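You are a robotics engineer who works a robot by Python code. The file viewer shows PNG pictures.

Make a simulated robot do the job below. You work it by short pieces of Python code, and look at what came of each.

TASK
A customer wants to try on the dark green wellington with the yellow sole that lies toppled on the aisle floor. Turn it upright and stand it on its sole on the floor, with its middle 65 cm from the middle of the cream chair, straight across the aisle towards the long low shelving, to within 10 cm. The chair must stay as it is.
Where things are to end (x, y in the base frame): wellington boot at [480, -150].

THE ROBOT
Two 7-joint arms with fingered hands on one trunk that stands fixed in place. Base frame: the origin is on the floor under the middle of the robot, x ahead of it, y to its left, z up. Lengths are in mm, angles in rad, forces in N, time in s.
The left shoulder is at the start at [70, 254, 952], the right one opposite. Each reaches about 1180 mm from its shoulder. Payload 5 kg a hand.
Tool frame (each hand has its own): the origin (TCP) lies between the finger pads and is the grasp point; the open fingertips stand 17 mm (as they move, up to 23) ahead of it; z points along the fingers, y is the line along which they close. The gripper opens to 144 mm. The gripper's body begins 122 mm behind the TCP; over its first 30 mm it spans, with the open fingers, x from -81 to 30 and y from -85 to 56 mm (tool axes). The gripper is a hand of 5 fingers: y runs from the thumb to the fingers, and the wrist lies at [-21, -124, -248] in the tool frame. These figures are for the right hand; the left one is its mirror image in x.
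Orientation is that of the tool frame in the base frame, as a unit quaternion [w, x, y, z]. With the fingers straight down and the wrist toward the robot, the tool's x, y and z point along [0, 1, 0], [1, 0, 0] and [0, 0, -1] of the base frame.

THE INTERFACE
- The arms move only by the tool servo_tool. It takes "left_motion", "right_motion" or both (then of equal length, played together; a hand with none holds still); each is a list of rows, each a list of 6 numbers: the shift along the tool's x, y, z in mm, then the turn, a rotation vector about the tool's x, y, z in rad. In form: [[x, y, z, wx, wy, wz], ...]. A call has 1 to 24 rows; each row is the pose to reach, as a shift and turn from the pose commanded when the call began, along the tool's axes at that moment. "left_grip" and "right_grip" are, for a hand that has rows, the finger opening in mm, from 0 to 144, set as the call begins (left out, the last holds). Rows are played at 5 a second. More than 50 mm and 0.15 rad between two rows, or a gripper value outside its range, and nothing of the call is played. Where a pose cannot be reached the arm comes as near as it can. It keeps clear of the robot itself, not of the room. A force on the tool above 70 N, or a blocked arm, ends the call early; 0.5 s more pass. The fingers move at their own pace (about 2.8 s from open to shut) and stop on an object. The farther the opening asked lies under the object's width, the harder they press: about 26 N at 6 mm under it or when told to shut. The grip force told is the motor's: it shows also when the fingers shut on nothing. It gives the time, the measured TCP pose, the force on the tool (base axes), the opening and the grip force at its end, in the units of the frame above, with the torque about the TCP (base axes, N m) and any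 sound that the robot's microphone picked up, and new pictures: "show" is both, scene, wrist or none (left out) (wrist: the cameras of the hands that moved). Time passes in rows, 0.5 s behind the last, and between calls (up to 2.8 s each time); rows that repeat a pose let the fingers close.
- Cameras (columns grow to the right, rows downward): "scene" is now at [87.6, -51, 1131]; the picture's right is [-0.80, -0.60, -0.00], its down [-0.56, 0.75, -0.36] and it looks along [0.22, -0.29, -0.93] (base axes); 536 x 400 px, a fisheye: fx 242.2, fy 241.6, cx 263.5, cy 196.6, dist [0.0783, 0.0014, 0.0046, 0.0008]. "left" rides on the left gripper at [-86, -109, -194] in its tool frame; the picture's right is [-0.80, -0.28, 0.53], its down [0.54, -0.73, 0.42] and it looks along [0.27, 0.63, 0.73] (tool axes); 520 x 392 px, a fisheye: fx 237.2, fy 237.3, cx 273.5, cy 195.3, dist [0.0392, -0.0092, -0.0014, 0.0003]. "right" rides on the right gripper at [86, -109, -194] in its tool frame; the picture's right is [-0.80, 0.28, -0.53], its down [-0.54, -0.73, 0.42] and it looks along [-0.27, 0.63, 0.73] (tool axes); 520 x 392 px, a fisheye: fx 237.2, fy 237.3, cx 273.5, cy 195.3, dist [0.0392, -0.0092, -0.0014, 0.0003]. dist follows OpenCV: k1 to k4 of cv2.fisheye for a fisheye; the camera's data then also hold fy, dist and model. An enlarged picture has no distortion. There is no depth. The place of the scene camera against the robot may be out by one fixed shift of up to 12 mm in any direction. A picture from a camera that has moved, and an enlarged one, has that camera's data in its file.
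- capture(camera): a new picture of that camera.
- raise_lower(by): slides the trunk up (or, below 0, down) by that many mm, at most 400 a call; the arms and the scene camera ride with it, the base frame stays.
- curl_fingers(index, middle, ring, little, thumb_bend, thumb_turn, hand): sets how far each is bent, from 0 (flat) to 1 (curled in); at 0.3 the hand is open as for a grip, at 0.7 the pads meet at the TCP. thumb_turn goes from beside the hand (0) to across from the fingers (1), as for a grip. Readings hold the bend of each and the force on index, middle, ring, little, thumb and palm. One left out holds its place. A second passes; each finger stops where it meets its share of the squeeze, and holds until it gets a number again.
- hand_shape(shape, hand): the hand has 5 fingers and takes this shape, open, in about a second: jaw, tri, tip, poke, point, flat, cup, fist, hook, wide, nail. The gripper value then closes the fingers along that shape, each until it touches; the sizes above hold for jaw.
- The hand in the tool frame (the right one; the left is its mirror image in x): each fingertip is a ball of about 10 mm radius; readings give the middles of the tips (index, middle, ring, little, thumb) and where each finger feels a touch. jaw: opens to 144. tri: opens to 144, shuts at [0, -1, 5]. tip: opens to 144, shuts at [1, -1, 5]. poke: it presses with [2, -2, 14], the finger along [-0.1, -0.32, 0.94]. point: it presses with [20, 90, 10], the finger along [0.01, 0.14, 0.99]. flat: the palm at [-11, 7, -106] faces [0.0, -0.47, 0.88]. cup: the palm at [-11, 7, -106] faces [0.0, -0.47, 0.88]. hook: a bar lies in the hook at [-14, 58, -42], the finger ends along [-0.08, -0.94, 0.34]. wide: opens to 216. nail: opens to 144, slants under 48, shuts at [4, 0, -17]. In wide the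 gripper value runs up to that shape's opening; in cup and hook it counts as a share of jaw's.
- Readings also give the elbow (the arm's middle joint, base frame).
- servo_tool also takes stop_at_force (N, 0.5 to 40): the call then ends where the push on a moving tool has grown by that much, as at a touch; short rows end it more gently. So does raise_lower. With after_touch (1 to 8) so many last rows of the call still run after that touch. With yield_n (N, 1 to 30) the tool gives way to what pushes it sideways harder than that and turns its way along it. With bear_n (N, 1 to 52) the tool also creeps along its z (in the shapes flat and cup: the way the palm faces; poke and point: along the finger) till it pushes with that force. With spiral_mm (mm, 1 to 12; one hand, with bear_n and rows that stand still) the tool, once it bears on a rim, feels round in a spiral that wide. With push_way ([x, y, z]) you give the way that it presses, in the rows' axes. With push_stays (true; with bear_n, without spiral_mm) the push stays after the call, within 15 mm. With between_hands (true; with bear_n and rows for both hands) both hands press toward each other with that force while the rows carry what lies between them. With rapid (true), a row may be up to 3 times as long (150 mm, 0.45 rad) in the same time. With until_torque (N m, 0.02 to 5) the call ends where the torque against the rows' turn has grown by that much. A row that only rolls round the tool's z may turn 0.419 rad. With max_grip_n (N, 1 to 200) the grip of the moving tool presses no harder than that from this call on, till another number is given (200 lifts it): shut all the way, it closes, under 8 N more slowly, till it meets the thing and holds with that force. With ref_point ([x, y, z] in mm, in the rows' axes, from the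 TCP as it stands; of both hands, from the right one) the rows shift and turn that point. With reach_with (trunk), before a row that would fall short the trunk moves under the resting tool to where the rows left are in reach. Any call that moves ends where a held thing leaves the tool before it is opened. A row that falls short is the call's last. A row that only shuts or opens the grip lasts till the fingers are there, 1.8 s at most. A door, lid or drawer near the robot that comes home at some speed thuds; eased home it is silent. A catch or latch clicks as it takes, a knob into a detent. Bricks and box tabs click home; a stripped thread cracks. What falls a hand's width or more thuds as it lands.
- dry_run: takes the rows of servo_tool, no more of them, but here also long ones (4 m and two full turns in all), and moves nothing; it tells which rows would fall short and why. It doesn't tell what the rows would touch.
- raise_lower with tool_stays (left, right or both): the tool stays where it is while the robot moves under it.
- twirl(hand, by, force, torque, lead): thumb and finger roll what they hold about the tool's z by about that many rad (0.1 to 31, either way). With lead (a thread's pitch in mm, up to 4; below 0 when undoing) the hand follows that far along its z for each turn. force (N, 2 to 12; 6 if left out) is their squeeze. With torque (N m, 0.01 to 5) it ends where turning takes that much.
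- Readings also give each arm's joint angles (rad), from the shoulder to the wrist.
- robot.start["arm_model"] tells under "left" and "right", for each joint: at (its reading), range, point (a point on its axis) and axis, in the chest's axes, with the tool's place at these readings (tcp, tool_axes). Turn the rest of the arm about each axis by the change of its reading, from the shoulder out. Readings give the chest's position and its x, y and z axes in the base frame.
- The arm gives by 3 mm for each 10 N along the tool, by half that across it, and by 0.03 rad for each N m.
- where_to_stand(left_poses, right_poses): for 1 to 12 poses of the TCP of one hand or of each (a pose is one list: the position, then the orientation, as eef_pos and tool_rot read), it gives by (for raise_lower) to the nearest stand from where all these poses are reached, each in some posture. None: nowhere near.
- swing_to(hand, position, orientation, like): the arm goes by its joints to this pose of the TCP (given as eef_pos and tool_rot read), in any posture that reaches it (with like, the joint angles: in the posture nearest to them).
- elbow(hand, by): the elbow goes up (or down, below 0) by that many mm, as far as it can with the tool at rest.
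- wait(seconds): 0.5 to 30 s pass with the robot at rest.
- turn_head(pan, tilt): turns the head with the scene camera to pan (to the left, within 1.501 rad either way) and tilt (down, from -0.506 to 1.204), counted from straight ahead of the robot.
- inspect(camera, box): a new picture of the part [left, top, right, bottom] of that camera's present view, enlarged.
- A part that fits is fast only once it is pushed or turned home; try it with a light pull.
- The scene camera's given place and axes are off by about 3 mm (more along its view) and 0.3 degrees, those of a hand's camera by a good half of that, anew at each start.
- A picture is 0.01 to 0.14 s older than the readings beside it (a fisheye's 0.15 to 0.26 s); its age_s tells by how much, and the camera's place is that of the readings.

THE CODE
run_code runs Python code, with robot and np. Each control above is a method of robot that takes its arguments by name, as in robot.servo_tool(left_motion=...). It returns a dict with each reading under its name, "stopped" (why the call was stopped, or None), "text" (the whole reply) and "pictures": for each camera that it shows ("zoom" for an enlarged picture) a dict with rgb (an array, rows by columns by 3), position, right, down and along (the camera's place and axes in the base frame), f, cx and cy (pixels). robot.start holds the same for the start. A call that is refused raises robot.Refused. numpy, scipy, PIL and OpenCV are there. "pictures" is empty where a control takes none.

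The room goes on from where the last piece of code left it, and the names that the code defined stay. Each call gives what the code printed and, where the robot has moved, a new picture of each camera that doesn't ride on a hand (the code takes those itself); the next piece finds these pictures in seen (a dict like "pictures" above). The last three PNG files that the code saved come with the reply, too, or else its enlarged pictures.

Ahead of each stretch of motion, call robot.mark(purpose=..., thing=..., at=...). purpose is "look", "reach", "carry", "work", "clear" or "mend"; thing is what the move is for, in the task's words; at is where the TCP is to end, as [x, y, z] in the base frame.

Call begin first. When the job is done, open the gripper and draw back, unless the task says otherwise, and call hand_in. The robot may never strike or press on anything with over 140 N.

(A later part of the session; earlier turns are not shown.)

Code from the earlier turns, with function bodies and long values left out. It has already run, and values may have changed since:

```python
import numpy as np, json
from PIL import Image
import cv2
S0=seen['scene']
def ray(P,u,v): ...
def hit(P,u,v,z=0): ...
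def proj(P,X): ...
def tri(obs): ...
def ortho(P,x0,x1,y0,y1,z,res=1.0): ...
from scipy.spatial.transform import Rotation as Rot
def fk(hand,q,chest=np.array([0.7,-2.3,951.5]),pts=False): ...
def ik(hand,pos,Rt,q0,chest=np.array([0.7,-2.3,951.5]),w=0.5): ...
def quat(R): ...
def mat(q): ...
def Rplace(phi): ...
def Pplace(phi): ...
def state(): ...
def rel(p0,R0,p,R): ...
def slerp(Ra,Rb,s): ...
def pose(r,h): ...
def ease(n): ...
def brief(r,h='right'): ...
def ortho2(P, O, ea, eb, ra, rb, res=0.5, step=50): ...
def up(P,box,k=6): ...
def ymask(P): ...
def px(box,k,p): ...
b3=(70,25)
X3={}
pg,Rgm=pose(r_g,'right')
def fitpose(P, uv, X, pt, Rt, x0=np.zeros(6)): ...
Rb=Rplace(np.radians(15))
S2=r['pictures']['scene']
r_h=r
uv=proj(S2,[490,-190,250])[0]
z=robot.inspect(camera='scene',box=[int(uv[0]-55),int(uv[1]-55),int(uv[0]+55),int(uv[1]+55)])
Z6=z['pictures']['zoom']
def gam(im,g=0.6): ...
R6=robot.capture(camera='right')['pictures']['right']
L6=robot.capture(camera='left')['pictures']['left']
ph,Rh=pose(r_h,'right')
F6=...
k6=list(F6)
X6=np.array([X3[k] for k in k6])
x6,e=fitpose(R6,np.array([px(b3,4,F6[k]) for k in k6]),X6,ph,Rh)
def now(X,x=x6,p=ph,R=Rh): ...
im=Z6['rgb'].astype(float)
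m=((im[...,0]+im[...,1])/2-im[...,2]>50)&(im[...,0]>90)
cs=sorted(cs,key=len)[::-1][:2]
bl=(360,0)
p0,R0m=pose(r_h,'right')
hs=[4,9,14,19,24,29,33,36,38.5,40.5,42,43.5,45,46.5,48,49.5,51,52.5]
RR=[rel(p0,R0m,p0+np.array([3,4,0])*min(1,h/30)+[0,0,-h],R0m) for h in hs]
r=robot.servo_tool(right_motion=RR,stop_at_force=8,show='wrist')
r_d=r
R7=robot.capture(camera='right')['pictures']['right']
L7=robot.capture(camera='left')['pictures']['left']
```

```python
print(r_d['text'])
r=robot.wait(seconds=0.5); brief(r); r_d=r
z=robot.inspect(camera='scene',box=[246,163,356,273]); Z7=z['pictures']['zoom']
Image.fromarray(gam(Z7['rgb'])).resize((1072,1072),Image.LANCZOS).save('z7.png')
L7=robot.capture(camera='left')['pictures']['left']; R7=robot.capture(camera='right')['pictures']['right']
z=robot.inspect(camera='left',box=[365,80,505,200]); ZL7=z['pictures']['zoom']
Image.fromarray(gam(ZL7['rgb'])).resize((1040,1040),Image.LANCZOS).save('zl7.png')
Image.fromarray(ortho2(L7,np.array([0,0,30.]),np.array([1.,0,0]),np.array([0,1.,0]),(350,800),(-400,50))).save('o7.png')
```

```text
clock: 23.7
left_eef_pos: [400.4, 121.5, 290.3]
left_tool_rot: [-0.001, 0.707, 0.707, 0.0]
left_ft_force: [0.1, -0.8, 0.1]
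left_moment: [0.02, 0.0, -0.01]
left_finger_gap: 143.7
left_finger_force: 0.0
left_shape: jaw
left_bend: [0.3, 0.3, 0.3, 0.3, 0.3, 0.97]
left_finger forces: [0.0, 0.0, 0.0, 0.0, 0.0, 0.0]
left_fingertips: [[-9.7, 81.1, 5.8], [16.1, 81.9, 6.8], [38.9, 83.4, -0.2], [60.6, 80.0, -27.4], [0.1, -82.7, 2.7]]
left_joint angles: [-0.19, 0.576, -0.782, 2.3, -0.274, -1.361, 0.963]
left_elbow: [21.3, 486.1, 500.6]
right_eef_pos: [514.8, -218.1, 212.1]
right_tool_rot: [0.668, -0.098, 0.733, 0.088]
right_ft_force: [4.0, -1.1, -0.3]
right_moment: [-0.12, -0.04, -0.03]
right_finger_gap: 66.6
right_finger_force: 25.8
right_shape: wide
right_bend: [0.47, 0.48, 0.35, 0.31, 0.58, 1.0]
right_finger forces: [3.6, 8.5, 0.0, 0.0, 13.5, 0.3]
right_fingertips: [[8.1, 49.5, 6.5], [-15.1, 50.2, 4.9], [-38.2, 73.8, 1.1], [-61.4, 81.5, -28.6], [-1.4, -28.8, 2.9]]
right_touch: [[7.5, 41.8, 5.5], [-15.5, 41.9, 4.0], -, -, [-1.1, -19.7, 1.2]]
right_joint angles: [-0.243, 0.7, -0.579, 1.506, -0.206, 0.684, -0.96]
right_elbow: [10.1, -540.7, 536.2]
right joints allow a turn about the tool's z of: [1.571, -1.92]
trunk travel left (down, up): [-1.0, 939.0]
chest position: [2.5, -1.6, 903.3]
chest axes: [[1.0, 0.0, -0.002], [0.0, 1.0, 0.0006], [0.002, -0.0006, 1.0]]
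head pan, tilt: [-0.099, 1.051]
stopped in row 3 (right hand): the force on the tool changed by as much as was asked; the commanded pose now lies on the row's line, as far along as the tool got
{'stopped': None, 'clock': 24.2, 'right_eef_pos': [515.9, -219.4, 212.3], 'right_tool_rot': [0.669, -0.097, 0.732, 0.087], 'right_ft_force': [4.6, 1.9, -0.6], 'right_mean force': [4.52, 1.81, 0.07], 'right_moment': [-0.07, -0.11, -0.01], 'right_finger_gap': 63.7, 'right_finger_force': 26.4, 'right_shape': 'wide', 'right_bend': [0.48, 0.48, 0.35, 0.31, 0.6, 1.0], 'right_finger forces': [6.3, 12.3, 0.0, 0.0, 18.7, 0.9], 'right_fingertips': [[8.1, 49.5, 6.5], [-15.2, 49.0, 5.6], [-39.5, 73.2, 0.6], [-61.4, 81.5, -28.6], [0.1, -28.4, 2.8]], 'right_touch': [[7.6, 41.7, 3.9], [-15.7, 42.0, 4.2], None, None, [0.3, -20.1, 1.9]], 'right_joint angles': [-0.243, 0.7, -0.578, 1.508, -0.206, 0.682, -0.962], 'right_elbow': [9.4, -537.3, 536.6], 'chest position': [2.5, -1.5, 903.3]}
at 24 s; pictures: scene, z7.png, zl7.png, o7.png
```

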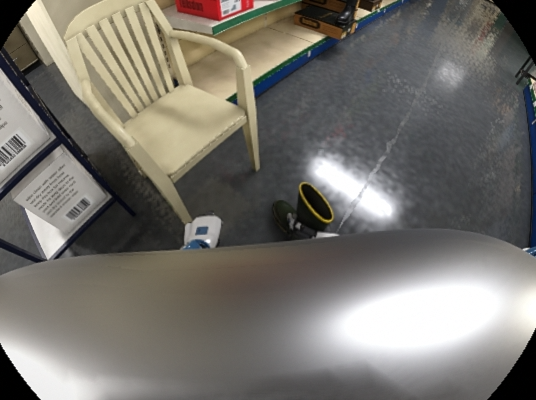

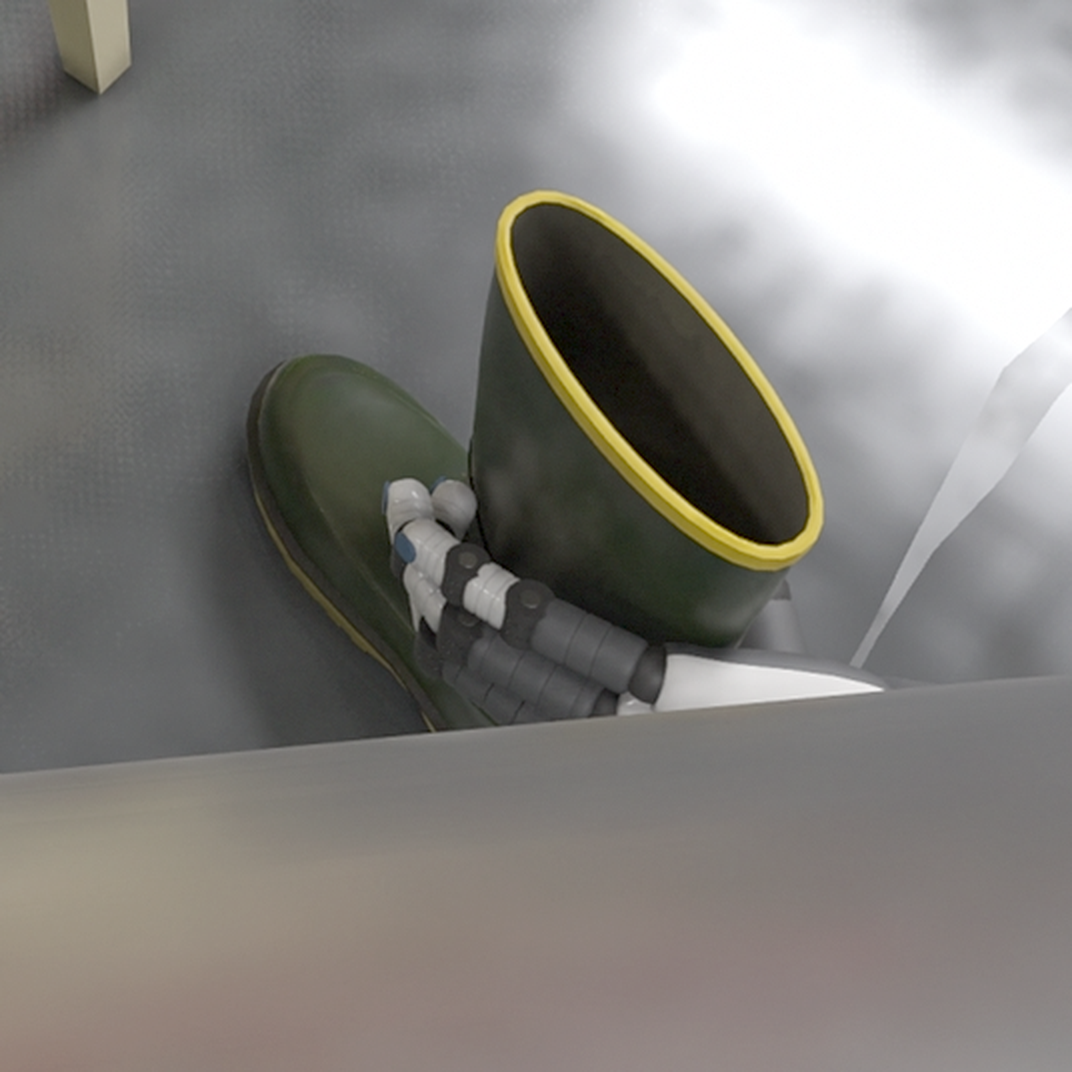

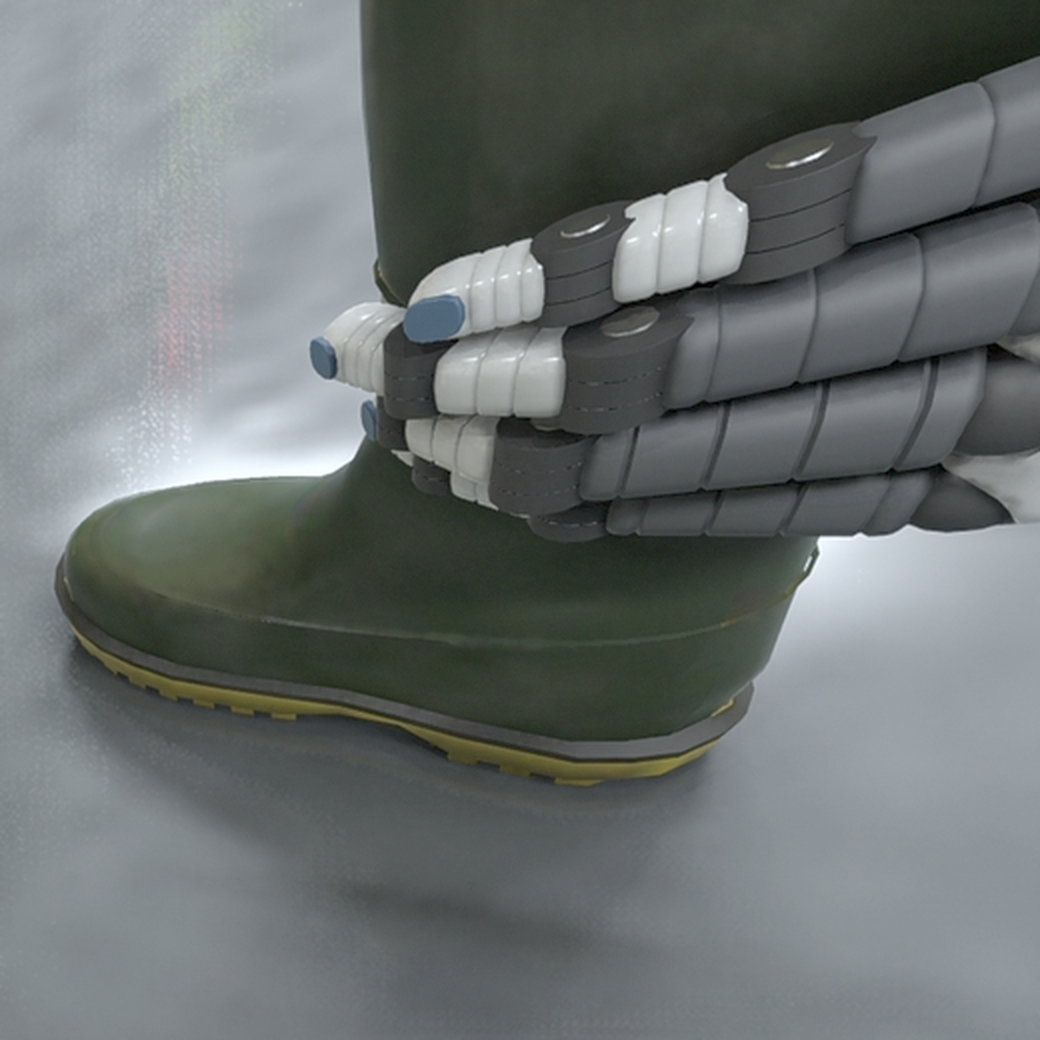

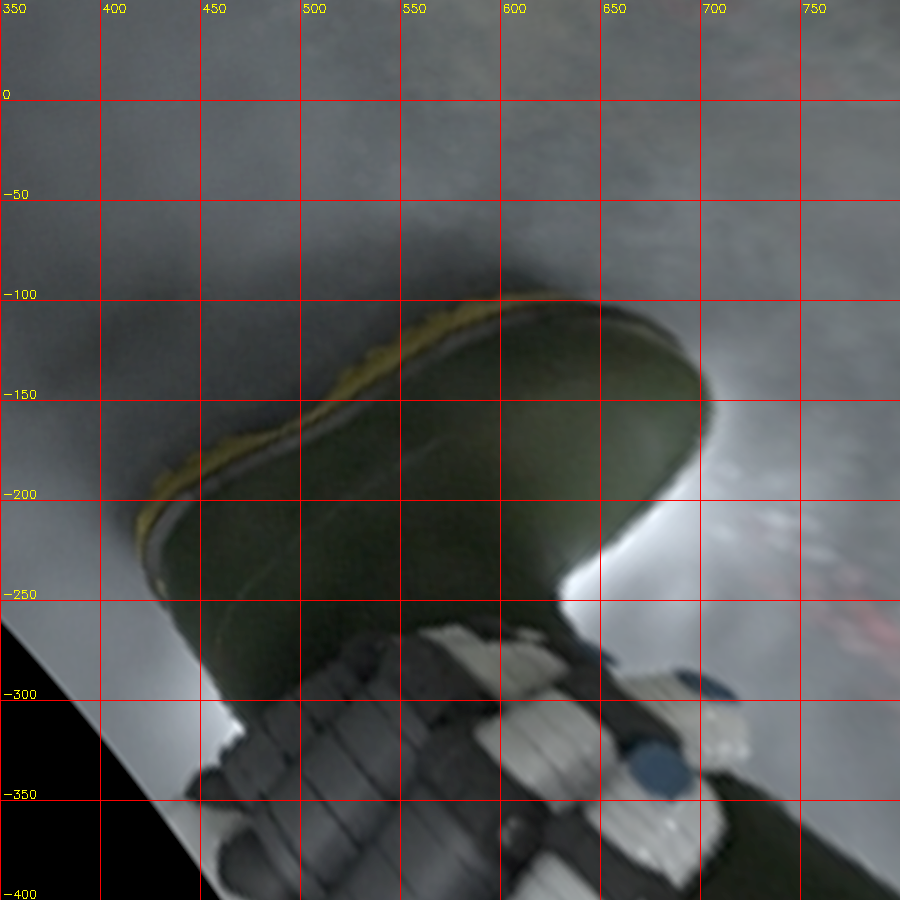

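```python
def rim(Z,zs,roi=None):
    im=Z['rgb'].astype(float); m=((im[...,0]+im[...,1])/2-im[...,2]>60)&(im[...,0]>110)
    cs,_=cv2.findContours(m.astype(np.uint8),cv2.RETR_CCOMP,cv2.CHAIN_APPROX_NONE)
    c=sorted(cs,key=len)[::-1][0]
    for zz in zs:
        W=np.array([hit(Z,u,v,zz) for u,v in c[:,0]])
        el=cv2.fitEllipse(W[:,:2].astype(np.float32)); print(len(c),zz,np.round(el[0],1),np.round(el[1],1),round(el[2],1))
rim(Z7,(375,383,390))
for n,uv in {'heel lug':(575,785),'hl':(515,774),'hl1':(462,762),'lug1':(284,720),'lug2':(238,714),'lug3':(195,707),'lug4':(157,696)}.items(): print(n,hit(ZL7,uv[0]/2,uv[1]/2,0).round())
print('toe welt',hit(ZL7,57/2,575/2,36).round(),'heel welt',hit(ZL7,752/2,700/2,34).round(),'toe scene',hit(Z7,280/2,365/2,36).round())
print('label',tri([(R7,*(np.array([514,361])/2-0.25)),(L7,*proj(L7,[425,-232,158])[0])]), hit(R7,257,180.3,158))
p0,R0m=pose(r_d,'right'); M=np.array([560,-183,0.]); Mt=np.array([482,-151,0.])
def shifted(s,yaw=np.radians(20)):
    Rz=Rot.from_rotvec([0,0,yaw*s]).as_matrix()
    return M+(Mt-M)*s+Rz@(p0-M),Rz@R0m
pe,Re=shifted(1); print(pe,Re.round(2))
rows=[rel(p0,R0m,p0+[0,0,18],R0m),rel(p0,R0m,pe+[0,0,18],Re),rel(p0,R0m,pe+[0,0,-8],Re)]
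back=-Re[:,2].copy(); back[2]=0; back/=np.linalg.norm(back)
rows+=[rel(p0,R0m,pe+back*70+[0,0,15],Re),rel(p0,R0m,pe+back*150+[0,0,70],Re),rel(p0,R0m,pe+back*190+[0,-50,130],Re)]
print(robot.dry_run(right_motion=rows)['text'])
```

```text
443 375 [ 493.8 -224.4] [ 66.8 175.2] 114.8
443 383 [ 489.6 -222. ] [ 66.  173.2] 114.8
443 390 [ 486.  -219.9] [ 65.4 171.5] 114.8
heel lug [ 438. -203.    0.]
hl [ 454. -192.    0.]
hl1 [ 470. -182.    0.]
lug1 [ 534. -147.    0.]
lug2 [ 551. -134.   -0.]
lug3 [ 568. -122.    0.]
lug4 [ 587. -113.    0.]
toe welt [ 673. -112.   36.] heel welt [ 425. -247.   34.] toe scene [ 689. -126.   36.]
label (array([ 432.5862082 , -241.58169144,  156.15117516]), [np.float64(7.980986843143363), np.float64(7.980986843143431)]) [ 419.68693966 -271.3858362   158.        ]
[ 453.00908864 -200.28789972  212.3       ] [[-0.07 -0.57  0.82]
 [-0.05  0.82  0.57]
 [-1.   -0.   -0.09]]
every row is in reach
right fingertips at the last pose, as now bent (base frame): [[270.0, -313.0, 331.0], [272.0, -313.0, 354.0], [256.0, -295.0, 379.0], [230.0, -303.0, 403.0], [313.0, -378.0, 340.0]]
at 24 s; pictures: scene
```

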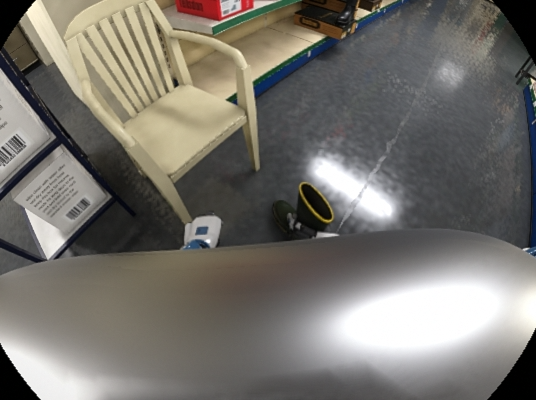

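```python
M=np.array([558,-185,0.]); Mt=np.array([481,-150,0.]); yaw=np.radians(15)
pe,Re=shifted(1,yaw)
robot.mark(purpose='mend',thing='wellington boot',at=[float(v) for v in pe])
S_=[0,0,0.03,0.12,0.27,0.45,0.63,0.79,0.91,0.98,1]; H_=[4,9,14,17,18,18,18,17,16,14,13]
RR=[]
for s,h in zip(S_,H_):
    p,R=shifted(s,yaw); RR.append(rel(p0,R0m,p+[0,0,h],R))
r=robot.servo_tool(right_motion=RR,show='wrist'); brief(r); r_e=r
L8=robot.capture(camera='left')['pictures']['left']; R8=robot.capture(camera='right')['pictures']['right']
Image.fromarray(gam(R8['rgb'],0.7)).resize((1040,784),Image.LANCZOS).save('r8.png')
z=robot.inspect(camera='left',box=[345,80,505,240]); ZL8=z['pictures']['zoom']
Image.fromarray(gam(ZL8['rgb'])).resize((1040,1040),Image.LANCZOS).save('zl8.png')
z=robot.inspect(camera='scene',box=[246,163,356,273]); Z8=z['pictures']['zoom']
Image.fromarray(gam(Z8['rgb'])).resize((1072,1072),Image.LANCZOS).save('z8.png')
```

```text
{'stopped': None, 'clock': 26.9, 'right_eef_pos': [446.0, -193.8, 222.9], 'right_tool_rot': [0.652, -0.191, 0.712, 0.174], 'right_ft_force': [-0.4, 0.6, -10.3], 'right_moment': [-0.15, -0.07, -0.06], 'right_finger_gap': 63.6, 'right_finger_force': 26.6, 'right_shape': 'wide', 'right_bend': [0.48, 0.49, 0.36, 0.31, 0.55, 1.0], 'right_finger forces': [7.4, 12.7, 0.1, 0.0, 19.7, 0.1], 'right_fingertips': [[9.0, 50.1, 5.7], [-14.2, 48.1, 5.1], [-39.0, 70.4, 1.9], [-61.4, 81.5, -28.6], [3.1, -27.5, 3.0]], 'right_touch': [[9.5, 42.7, 4.6], [-14.4, 41.9, 4.0], None, None, [3.1, -20.4, 0.6]], 'right_joint angles': [-0.216, 0.815, -0.7, 1.541, -0.305, 0.819, -0.895], 'right_elbow': [23.8, -578.3, 568.2], "right joints allow a turn about the tool's z of": [1.396, -1.92], 'chest position': [2.8, -1.9, 903.2]}
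at 27 s; pictures: scene, r8.png, zl8.png, z8.png
```

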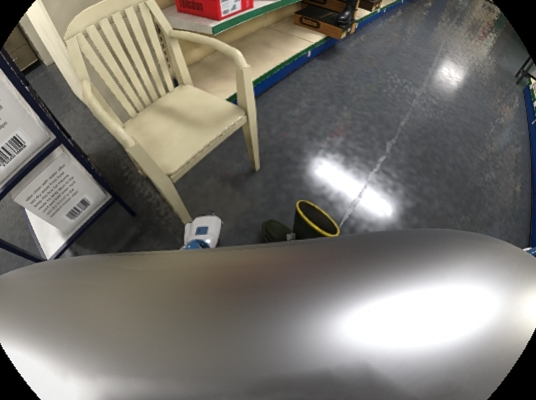

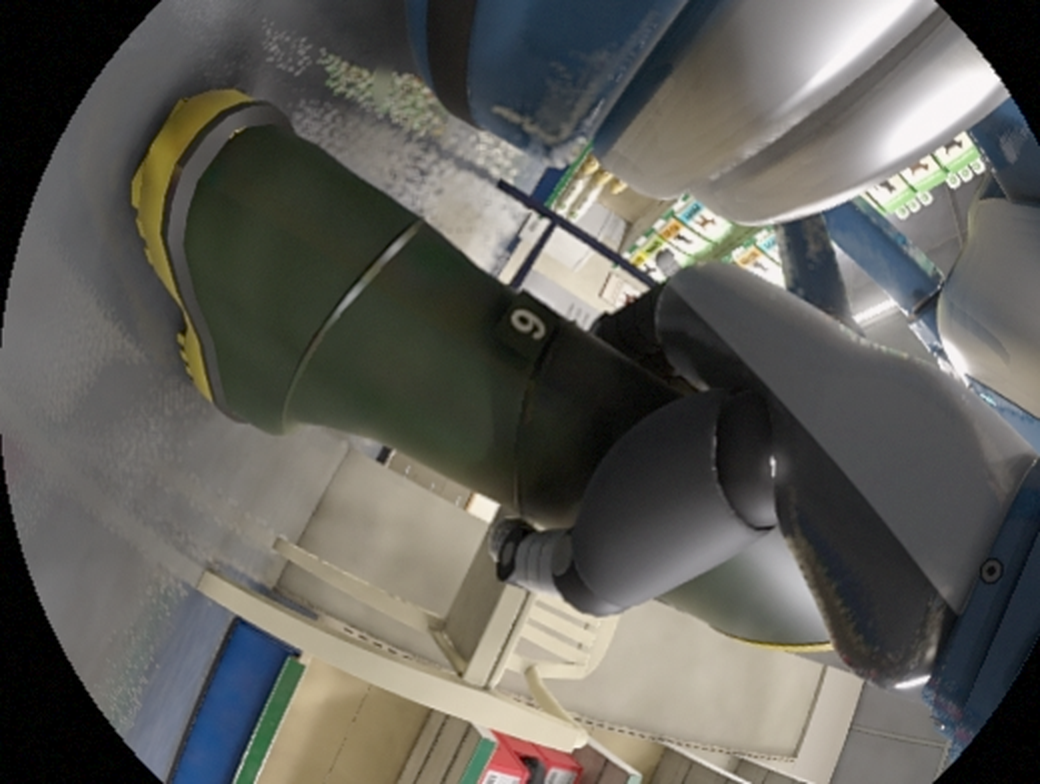

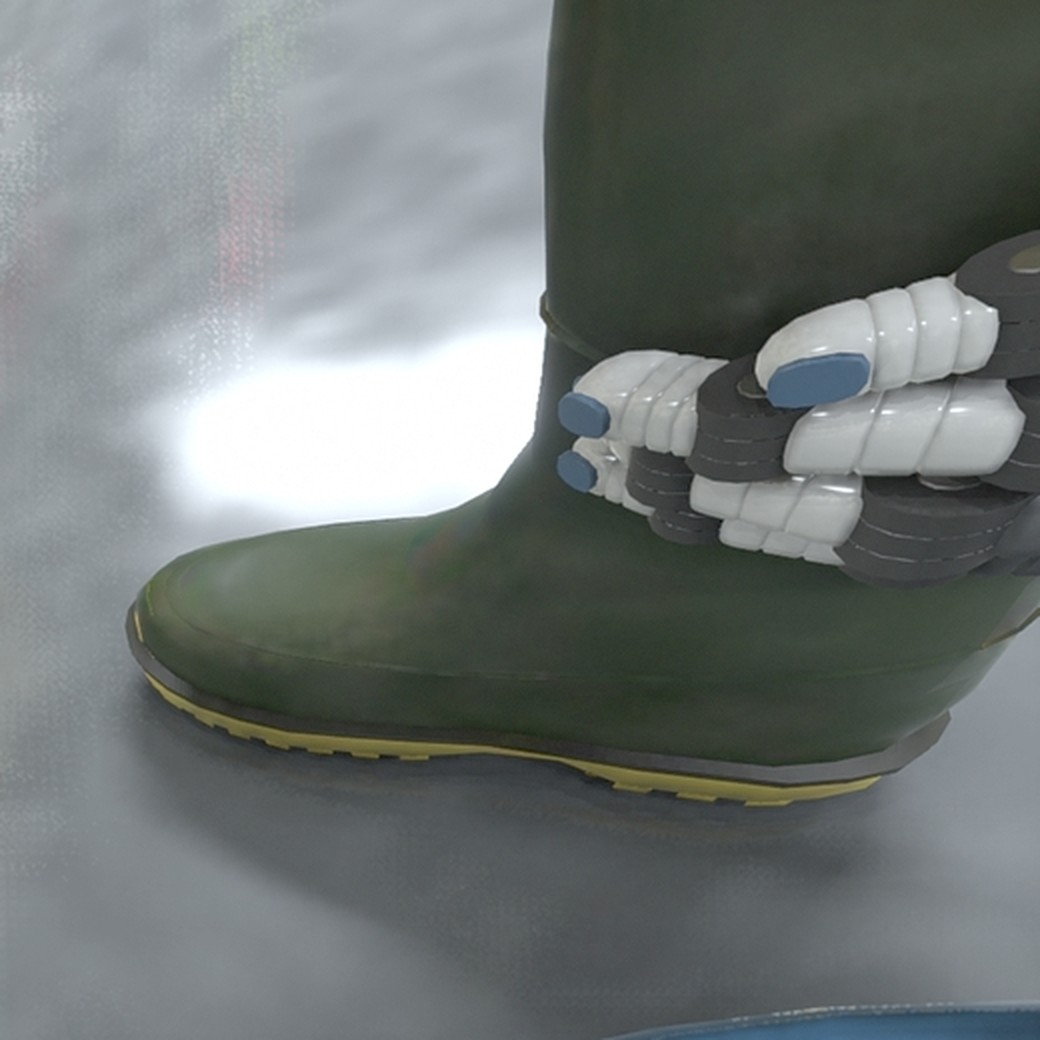

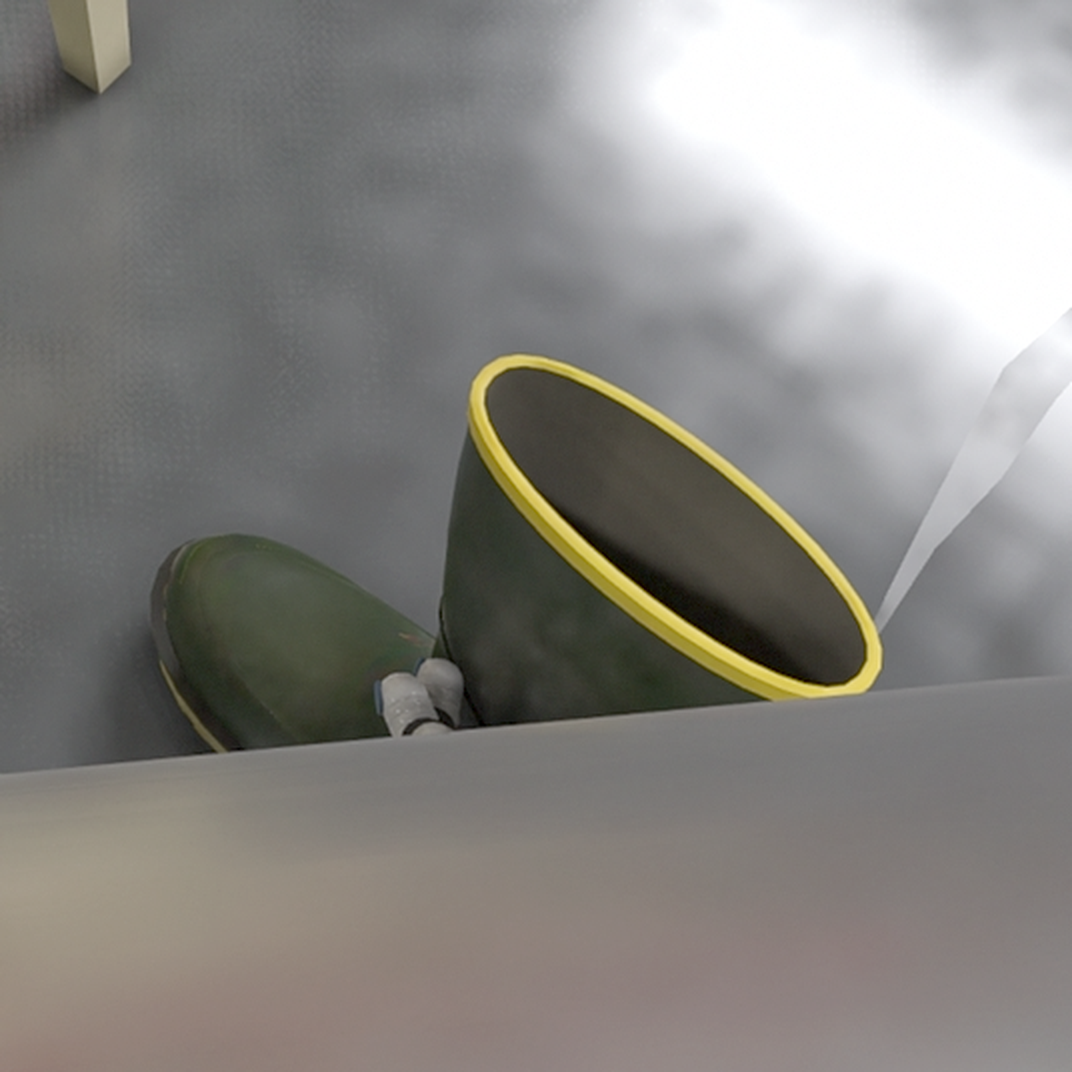

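```python
rim(Z8,(385,393))
print('toe',hit(ZL8,128/2,620/2,42).round(),'heel',hit(ZL8,948/2,715/2,46).round())
p0,R0m=pose(r_e,'right')
RR=[rel(p0,R0m,p0+[0,0,-h],R0m) for h in (2,4,6,7.5,9,10.5,12,13.5,15,16.5,18,19.5,21)]
robot.mark(purpose='carry',thing='wellington boot',at=[float(v) for v in p0+[0,0,-12]])
r=robot.servo_tool(right_motion=RR,stop_at_force=10); brief(r); r_f=r
z=robot.inspect(camera='left',box=[345,80,505,240]); ZL9=z['pictures']['zoom']
Image.fromarray(gam(ZL9['rgb'])).resize((1040,1040),Image.LANCZOS).save('zl9.png')
R9=robot.capture(camera='right')['pictures']['right']
Image.fromarray(gam(R9['rgb'],0.7)).resize((1040,784),Image.LANCZOS).save('r9.png')
z=robot.inspect(camera='scene',box=[246,163,356,273]); Z9=z['pictures']['zoom']; rim(Z9,(383,))
for n,uv in {'heel lug':(768,806),'hl':(698,802),'hl1':(632,794),'lug1':(414,761),'lug2':(365,758),'lug3':(320,755),'lug4':(277,749)}.items(): print(n,hit(ZL8,uv[0]/2,uv[1]/2,8).round())
```

```text
509 385 [ 426.1 -214. ] [ 68.2 172.7] 128.4
509 393 [ 422.6 -211.6] [ 67.5 170.7] 128.4
toe [573. -51.  42.] heel [ 355. -232.   46.]
{'stopped': "stopped in row 7 (right hand): the force on the tool changed by as much as was asked; the commanded pose now lies on the row's line, as far along as the tool got", 'clock': 28.7, 'right_eef_pos': [445.0, -191.8, 215.4], 'right_tool_rot': [0.65, -0.193, 0.713, 0.177], 'right_ft_force': [-1.9, 0.4, -8.1], 'right_moment': [-0.05, -0.04, 0.05], 'right_finger_gap': 63.5, 'right_finger_force': 26.2, 'right_shape': 'wide', 'right_bend': [0.48, 0.49, 0.42, 0.31, 0.54, 1.0], 'right_finger forces': [6.6, 13.5, 0.0, 0.0, 19.4, 0.4], 'right_fingertips': [[8.2, 50.0, 6.4], [-14.2, 48.1, 5.1], [-39.0, 60.5, -0.5], [-61.4, 81.5, -28.6], [2.5, -28.2, 3.8]], 'right_touch': [[9.3, 42.4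, 4.8], [-13.7, 40.9, 3.8], None, None, [1.7, -19.6, 0.7]], 'right_joint angles': [-0.209, 0.806, -0.707, 1.52, -0.311, 0.834, -0.895], 'right_elbow': [25.2, -577.1, 562.9], "right joints allow a turn about the tool's z of": [1.396, -1.92], 'chest position': [2.7, -1.8, 903.2]}
856 383 [ 421.3 -210.2] [ 63.8 168.1] 129.3
heel lug [ 358. -191.    8.]
hl [ 370. -176.    8.]
hl1 [ 383. -163.    8.]
lug1 [ 438. -112.    8.]
lug2 [450. -98.   8.]
lug3 [462. -83.   8.]
lug4 [476. -70.   8.]
at 29 s; pictures: scene, zl9.png, r9.png
```

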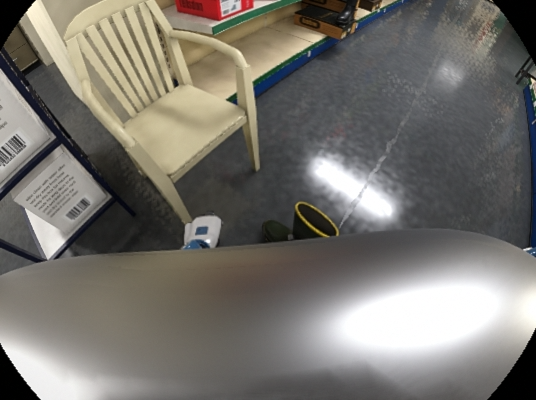

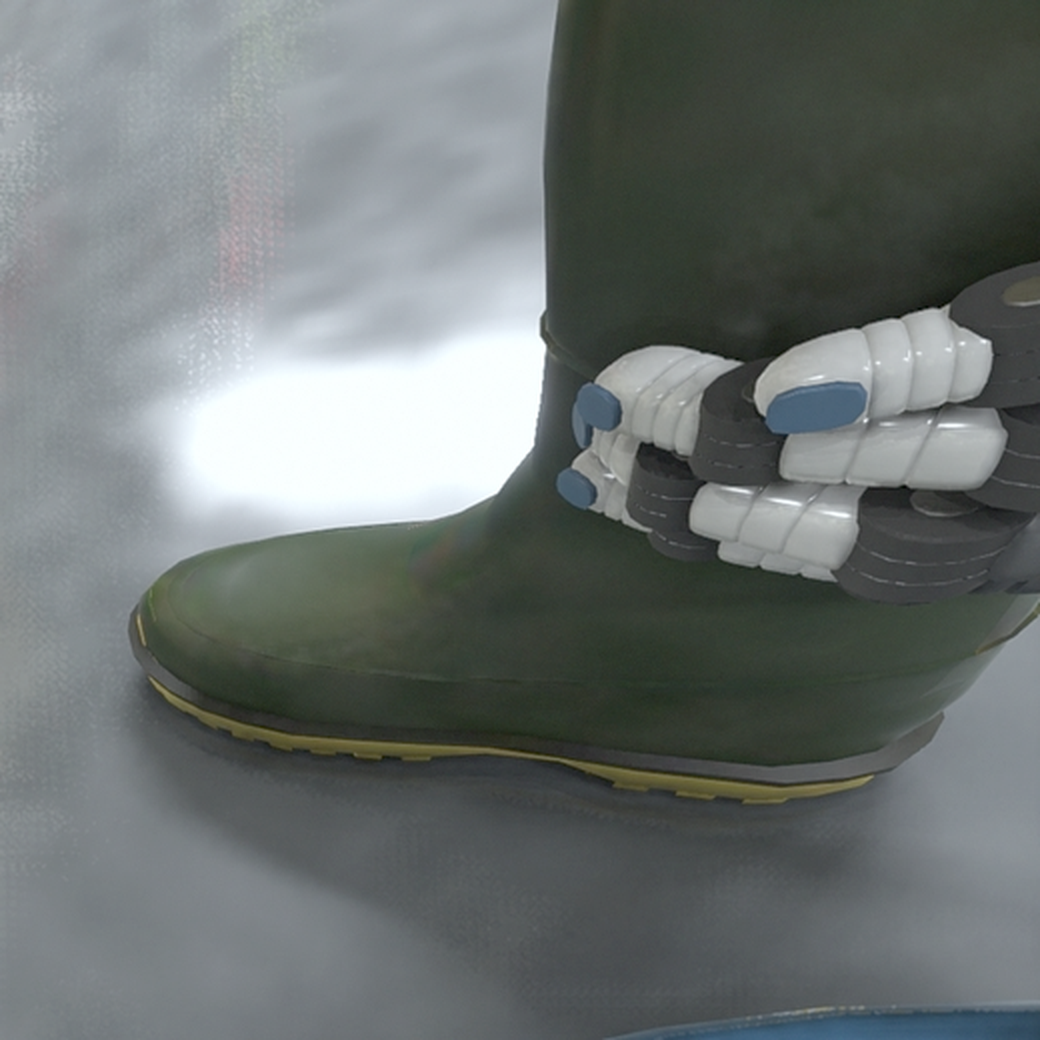

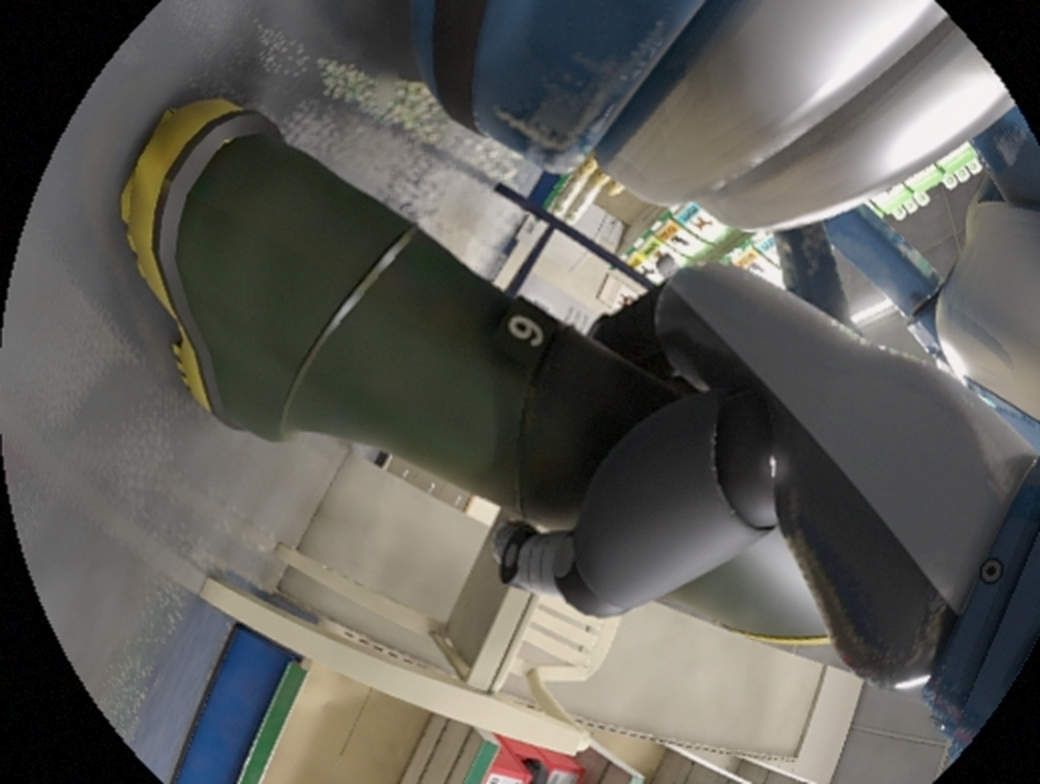

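```python
p0,R0m=pose(r_f,'right')
RR=[rel(p0,R0m,p0+[0,0,-h],R0m) for h in (1.5,3,3.5)]
r=robot.servo_tool(right_motion=RR); brief(r); r_f=r
z=robot.inspect(camera='left',box=[345,80,505,240]); ZL9=z['pictures']['zoom']
Image.fromarray(gam(ZL9['rgb'])).resize((1040,1040),Image.LANCZOS).save('zl9.png')
z=robot.inspect(camera='scene',box=[246,163,356,273]); Z9=z['pictures']['zoom']; rim(Z9,(383,))
```

```text
{'stopped': None, 'clock': 29.8, 'right_eef_pos': [445.2, -191.4, 214.6], 'right_tool_rot': [0.651, -0.191, 0.714, 0.174], 'right_ft_force': [-2.3, 0.9, -1.1], 'right_moment': [0.05, -0.02, 0.09], 'right_finger_gap': 63.5, 'right_finger_force': 26.5, 'right_shape': 'wide', 'right_bend': [0.48, 0.49, 0.49, 0.31, 0.6, 1.0], 'right_finger forces': [6.0, 13.8, 1.1, 0.0, 19.1, 0.9], 'right_fingertips': [[8.2, 50.0, 6.4], [-14.7, 48.2, 5.5], [-38.7, 49.7, 1.6], [-61.4, 81.5, -28.6], [1.5, -27.3, 4.2]], 'right_touch': [[8.0, 42.5, 4.8], [-14.0, 41.0, 4.1], [-38.3, 40.4, -0.7], None, [1.1, -20.3, 0.3]], 'right_joint angles': [-0.209, 0.801, -0.705, 1.517, -0.311, 0.833, -0.897], 'right_elbow': [28.2, -572.8, 559.3], "right joints allow a turn about the tool's z of": [1.396, -1.745], 'chest position': [2.3, -1.7, 903.3]}
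851 383 [ 420.9 -210.6] [ 63.8 167.9] 129.2
at 30 s; pictures: scene, zl9.png
```

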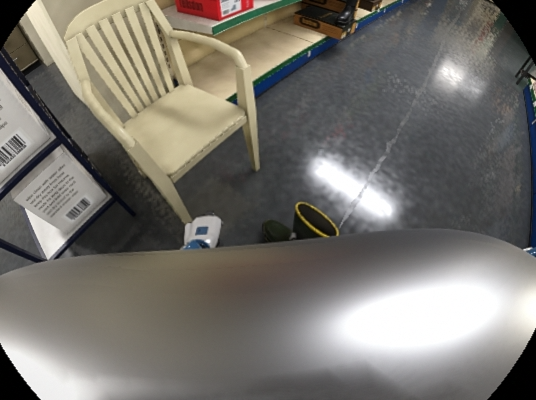

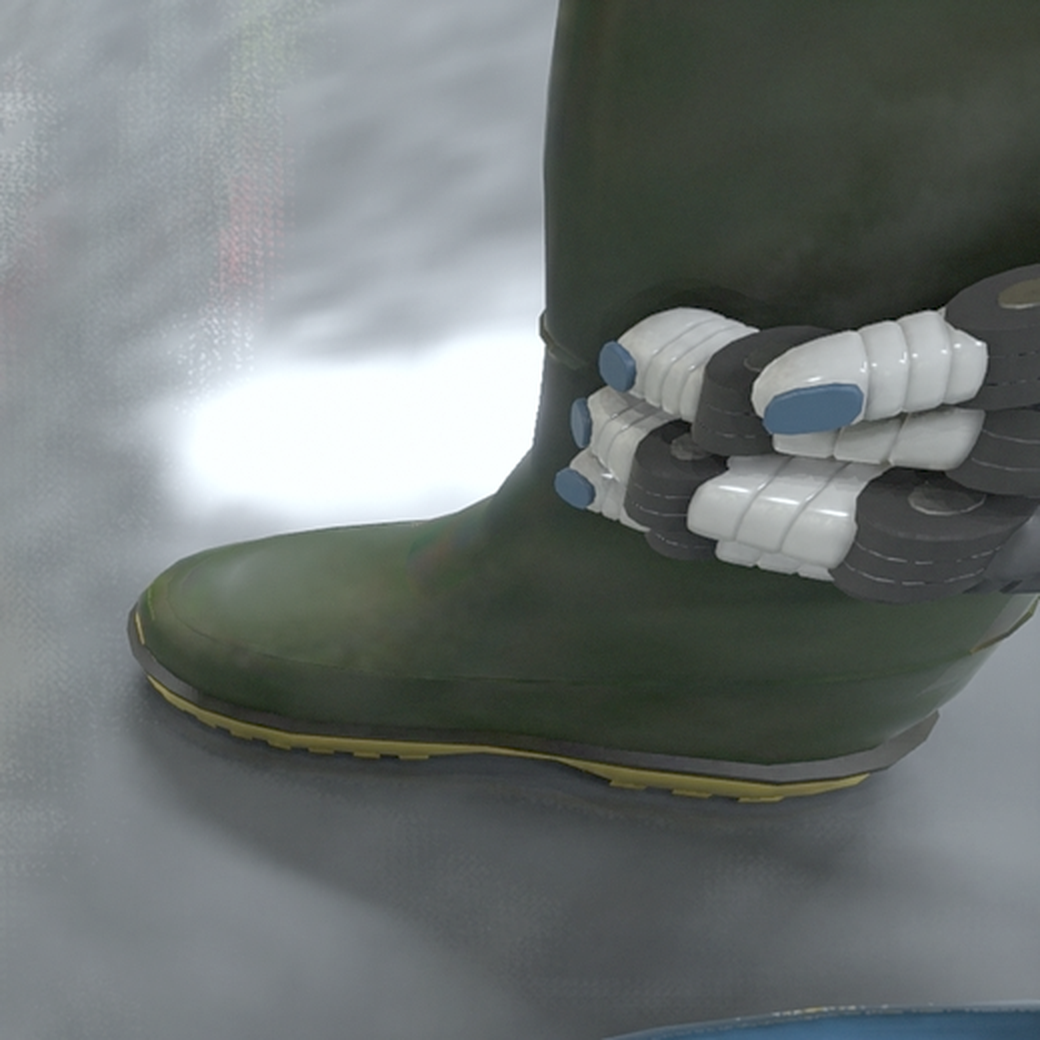

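```python
p0,R0m=pose(r_f,'right')
back=-np.array([np.cos(np.radians(39)),np.sin(np.radians(39)),0]); side=np.array([-back[1],back[0],0])
print(side)
B_=[0,0,0.5,2,5,10,18,30,46,66,90,114,136,155,170,181,187,190]
Z_=[0,0,0,0,0,0,1,3,7,14,24,38,56,76,96,113,125,130]
Y_=[0]*11+[2,7,16,28,40,47,50]
RR=[rel(p0,R0m,p0+back*b+side*y+[0,0,h],R0m) for b,h,y in zip(B_,Z_,Y_)]
pend=p0+back*190+side*50+[0,0,130]; print(pend)
d=robot.dry_run(right_motion=RR); print(d['text'])
if 'every row is in reach' in d['text']:
    robot.mark(purpose='clear',thing='wellington boot',at=[float(v) for v in pend])
    r=robot.servo_tool(right_motion=RR,right_grip=150,show='wrist'); brief(r); r_z=r
    R10=robot.capture(camera='right')['pictures']['right']; Image.fromarray(gam(R10['rgb'],0.7)).resize((1040,784),Image.LANCZOS).save('r10.png')
    L10=robot.capture(camera='left')['pictures']['left']; Image.fromarray(gam(L10['rgb'],0.7)).resize((1040,784),Image.LANCZOS).save('l10.png')
    z=robot.inspect(camera='scene',box=[246,163,356,273]); Z10=z['pictures']['zoom']; rim(Z10,(383,))
    Image.fromarray(ortho2(L10,np.array([0,0,33.]),np.array([1.,0,0]),np.array([0,1.,0]),(250,700),(-380,70))).save('o10.png')
```

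```text
[ 0.62932039 -0.77714596  0.        ]
[ 329.00828688 -349.82817237  344.6       ]
every row is in reach
right fingertips at the last pose, as now bent (base frame): [[309.0, -305.0, 334.0], [311.0, -306.0, 357.0], [309.0, -306.0, 381.0], [270.0, -291.0, 405.0], [347.0, -373.0, 341.0]]
{'stopped': None, 'clock': 36.5, 'right_eef_pos': [328.9, -351.2, 341.7], 'right_tool_rot': [0.65, -0.194, 0.714, 0.174], 'right_ft_force': [0.0, -0.6, 0.5], 'right_moment': [-0.01, -0.03, -0.02], 'right_finger_gap': 151.1, 'right_finger_force': 0.1, 'right_shape': 'wide', 'right_bend': [0.3, 0.29, 0.29, 0.19, 0.35, 0.97], 'right_finger forces': [0.0, 0.1, 0.0, 0.0, 0.1, 0.1], 'right_fingertips': [[8.1, 83.8, 2.8], [-15.1, 84.0, 4.3], [-39.6, 86.0, -0.9], [-61.2, 92.1, -34.7], [-0.2, -85.5, 0.5]], 'right_joint angles': [-0.761, 1.216, -0.365, 1.785, 0.007, 0.993, -1.121], 'right_elbow': [-23.7, -688.7, 753.4], "right joints allow a turn about the tool's z of": [4.887, -0.698], 'chest position': [1.1, -0.5, 904.0]}
837 383 [ 416.8 -203.7] [ 63.9 168.9] 130.4
at 37 s; pictures: scene, r10.png, l10.png, o10.png
```

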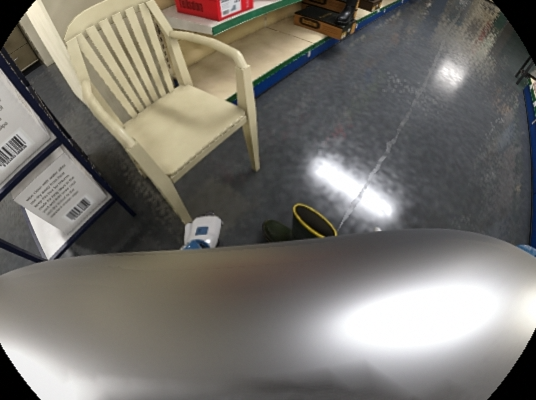

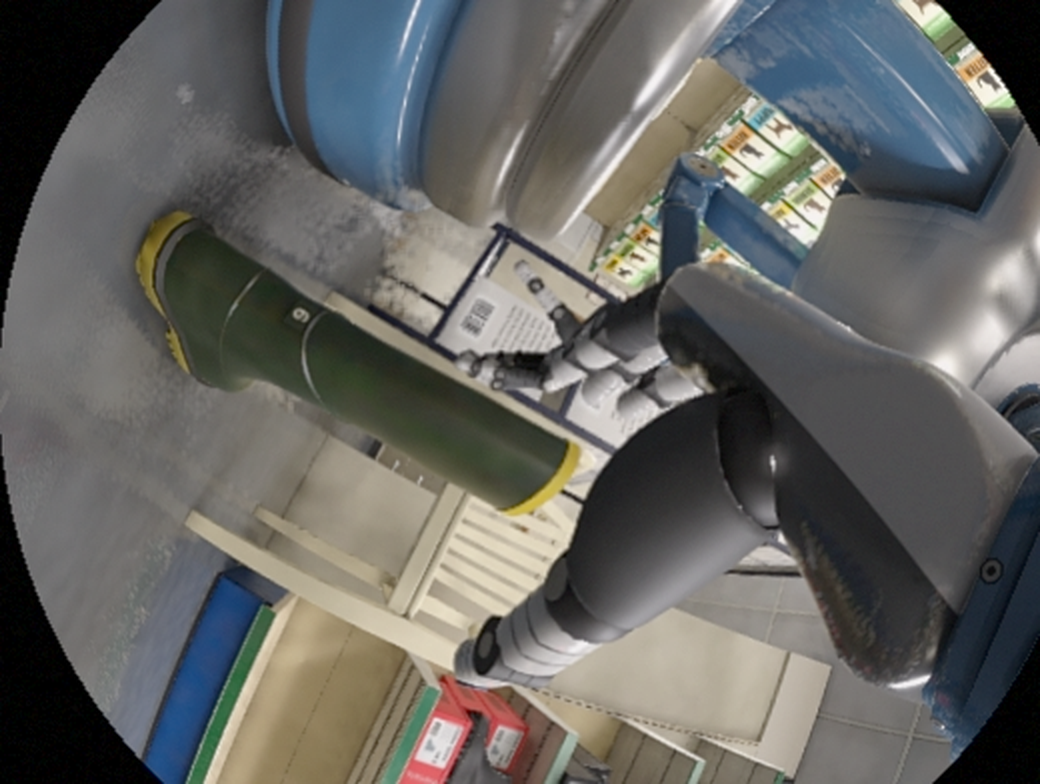

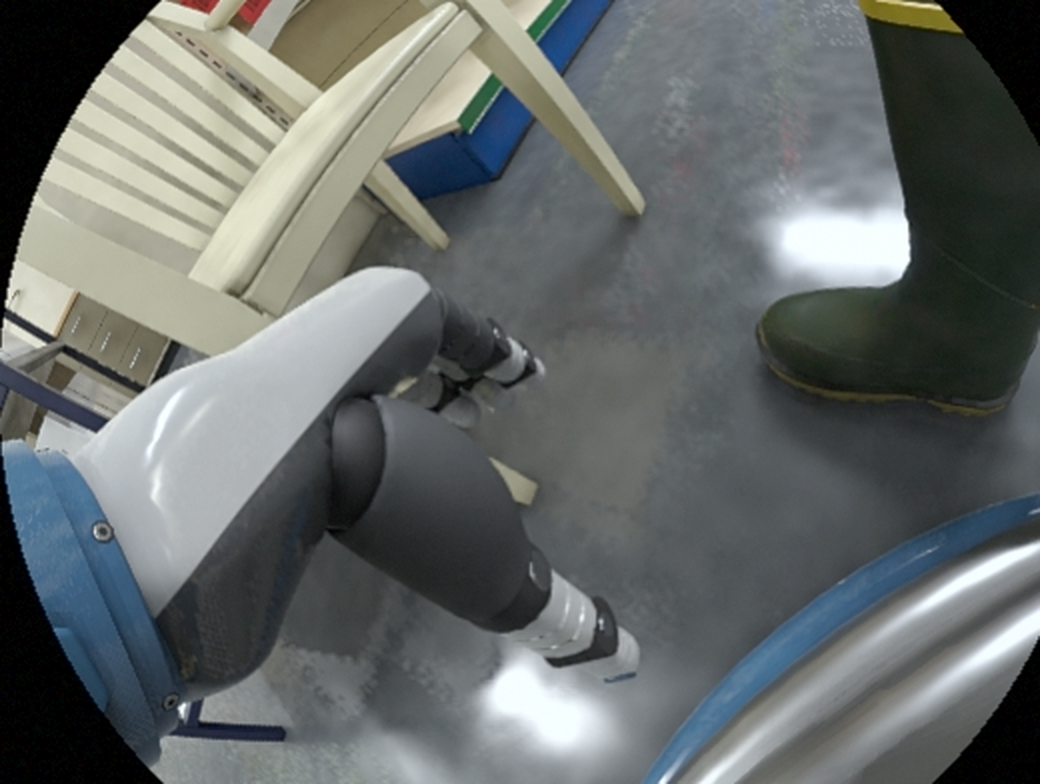

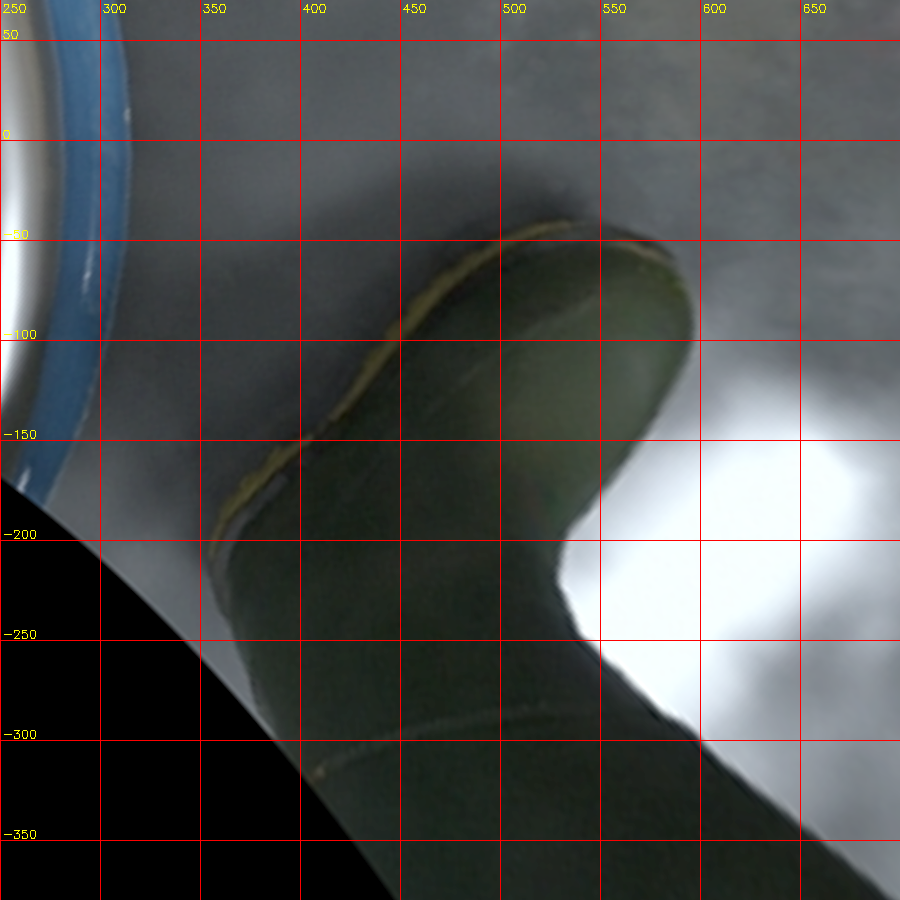

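```python
z=robot.inspect(camera='scene',box=[246,163,356,273]); rim(z['pictures']['zoom'],(383,))
pz,Rz_=pose(r_z,'right'); tips=pz+np.array(r_z['right_fingertips'])@Rz_.T
h=np.array([np.cos(np.radians(40.4)),np.sin(np.radians(40.4))]); c=np.array([417,-204.])
a=np.linspace(0,2*np.pi,200); E=c+np.outer(84*np.cos(a),h)+np.outer(33*np.sin(a),[-h[1],h[0]])
print('tip clearance',[round(np.linalg.norm(E-t[:2],axis=1).min()-10) for t in tips])
mid=c+85*h; print('middle',mid.round(),'off',np.linalg.norm(mid-[480,-150]).round())
FL,FR,RRr=np.array([577,286.]),np.array([917,-48.]),np.array([1223,320.])
cm=(FL+RRr)/2; print('chair middle',cm,'distance',np.linalg.norm(cm-mid).round())
S9=robot.capture(camera='scene')['pictures']['scene']
Image.fromarray(np.hstack([ortho(S0,400,1300,-200,600,0,1.6),ortho(S9,400,1300,-200,600,0,1.6)])).save('chair.png')
```

```text
822 383 [ 416.9 -203.7] [ 63.7 169. ] 130.4
tip clearance [56, 53, 56, 88, 151]
middle [ 482. -149.] off 2.0
chair middle [900. 303.] distance 616.0
at 37 s; pictures: chair.png
```

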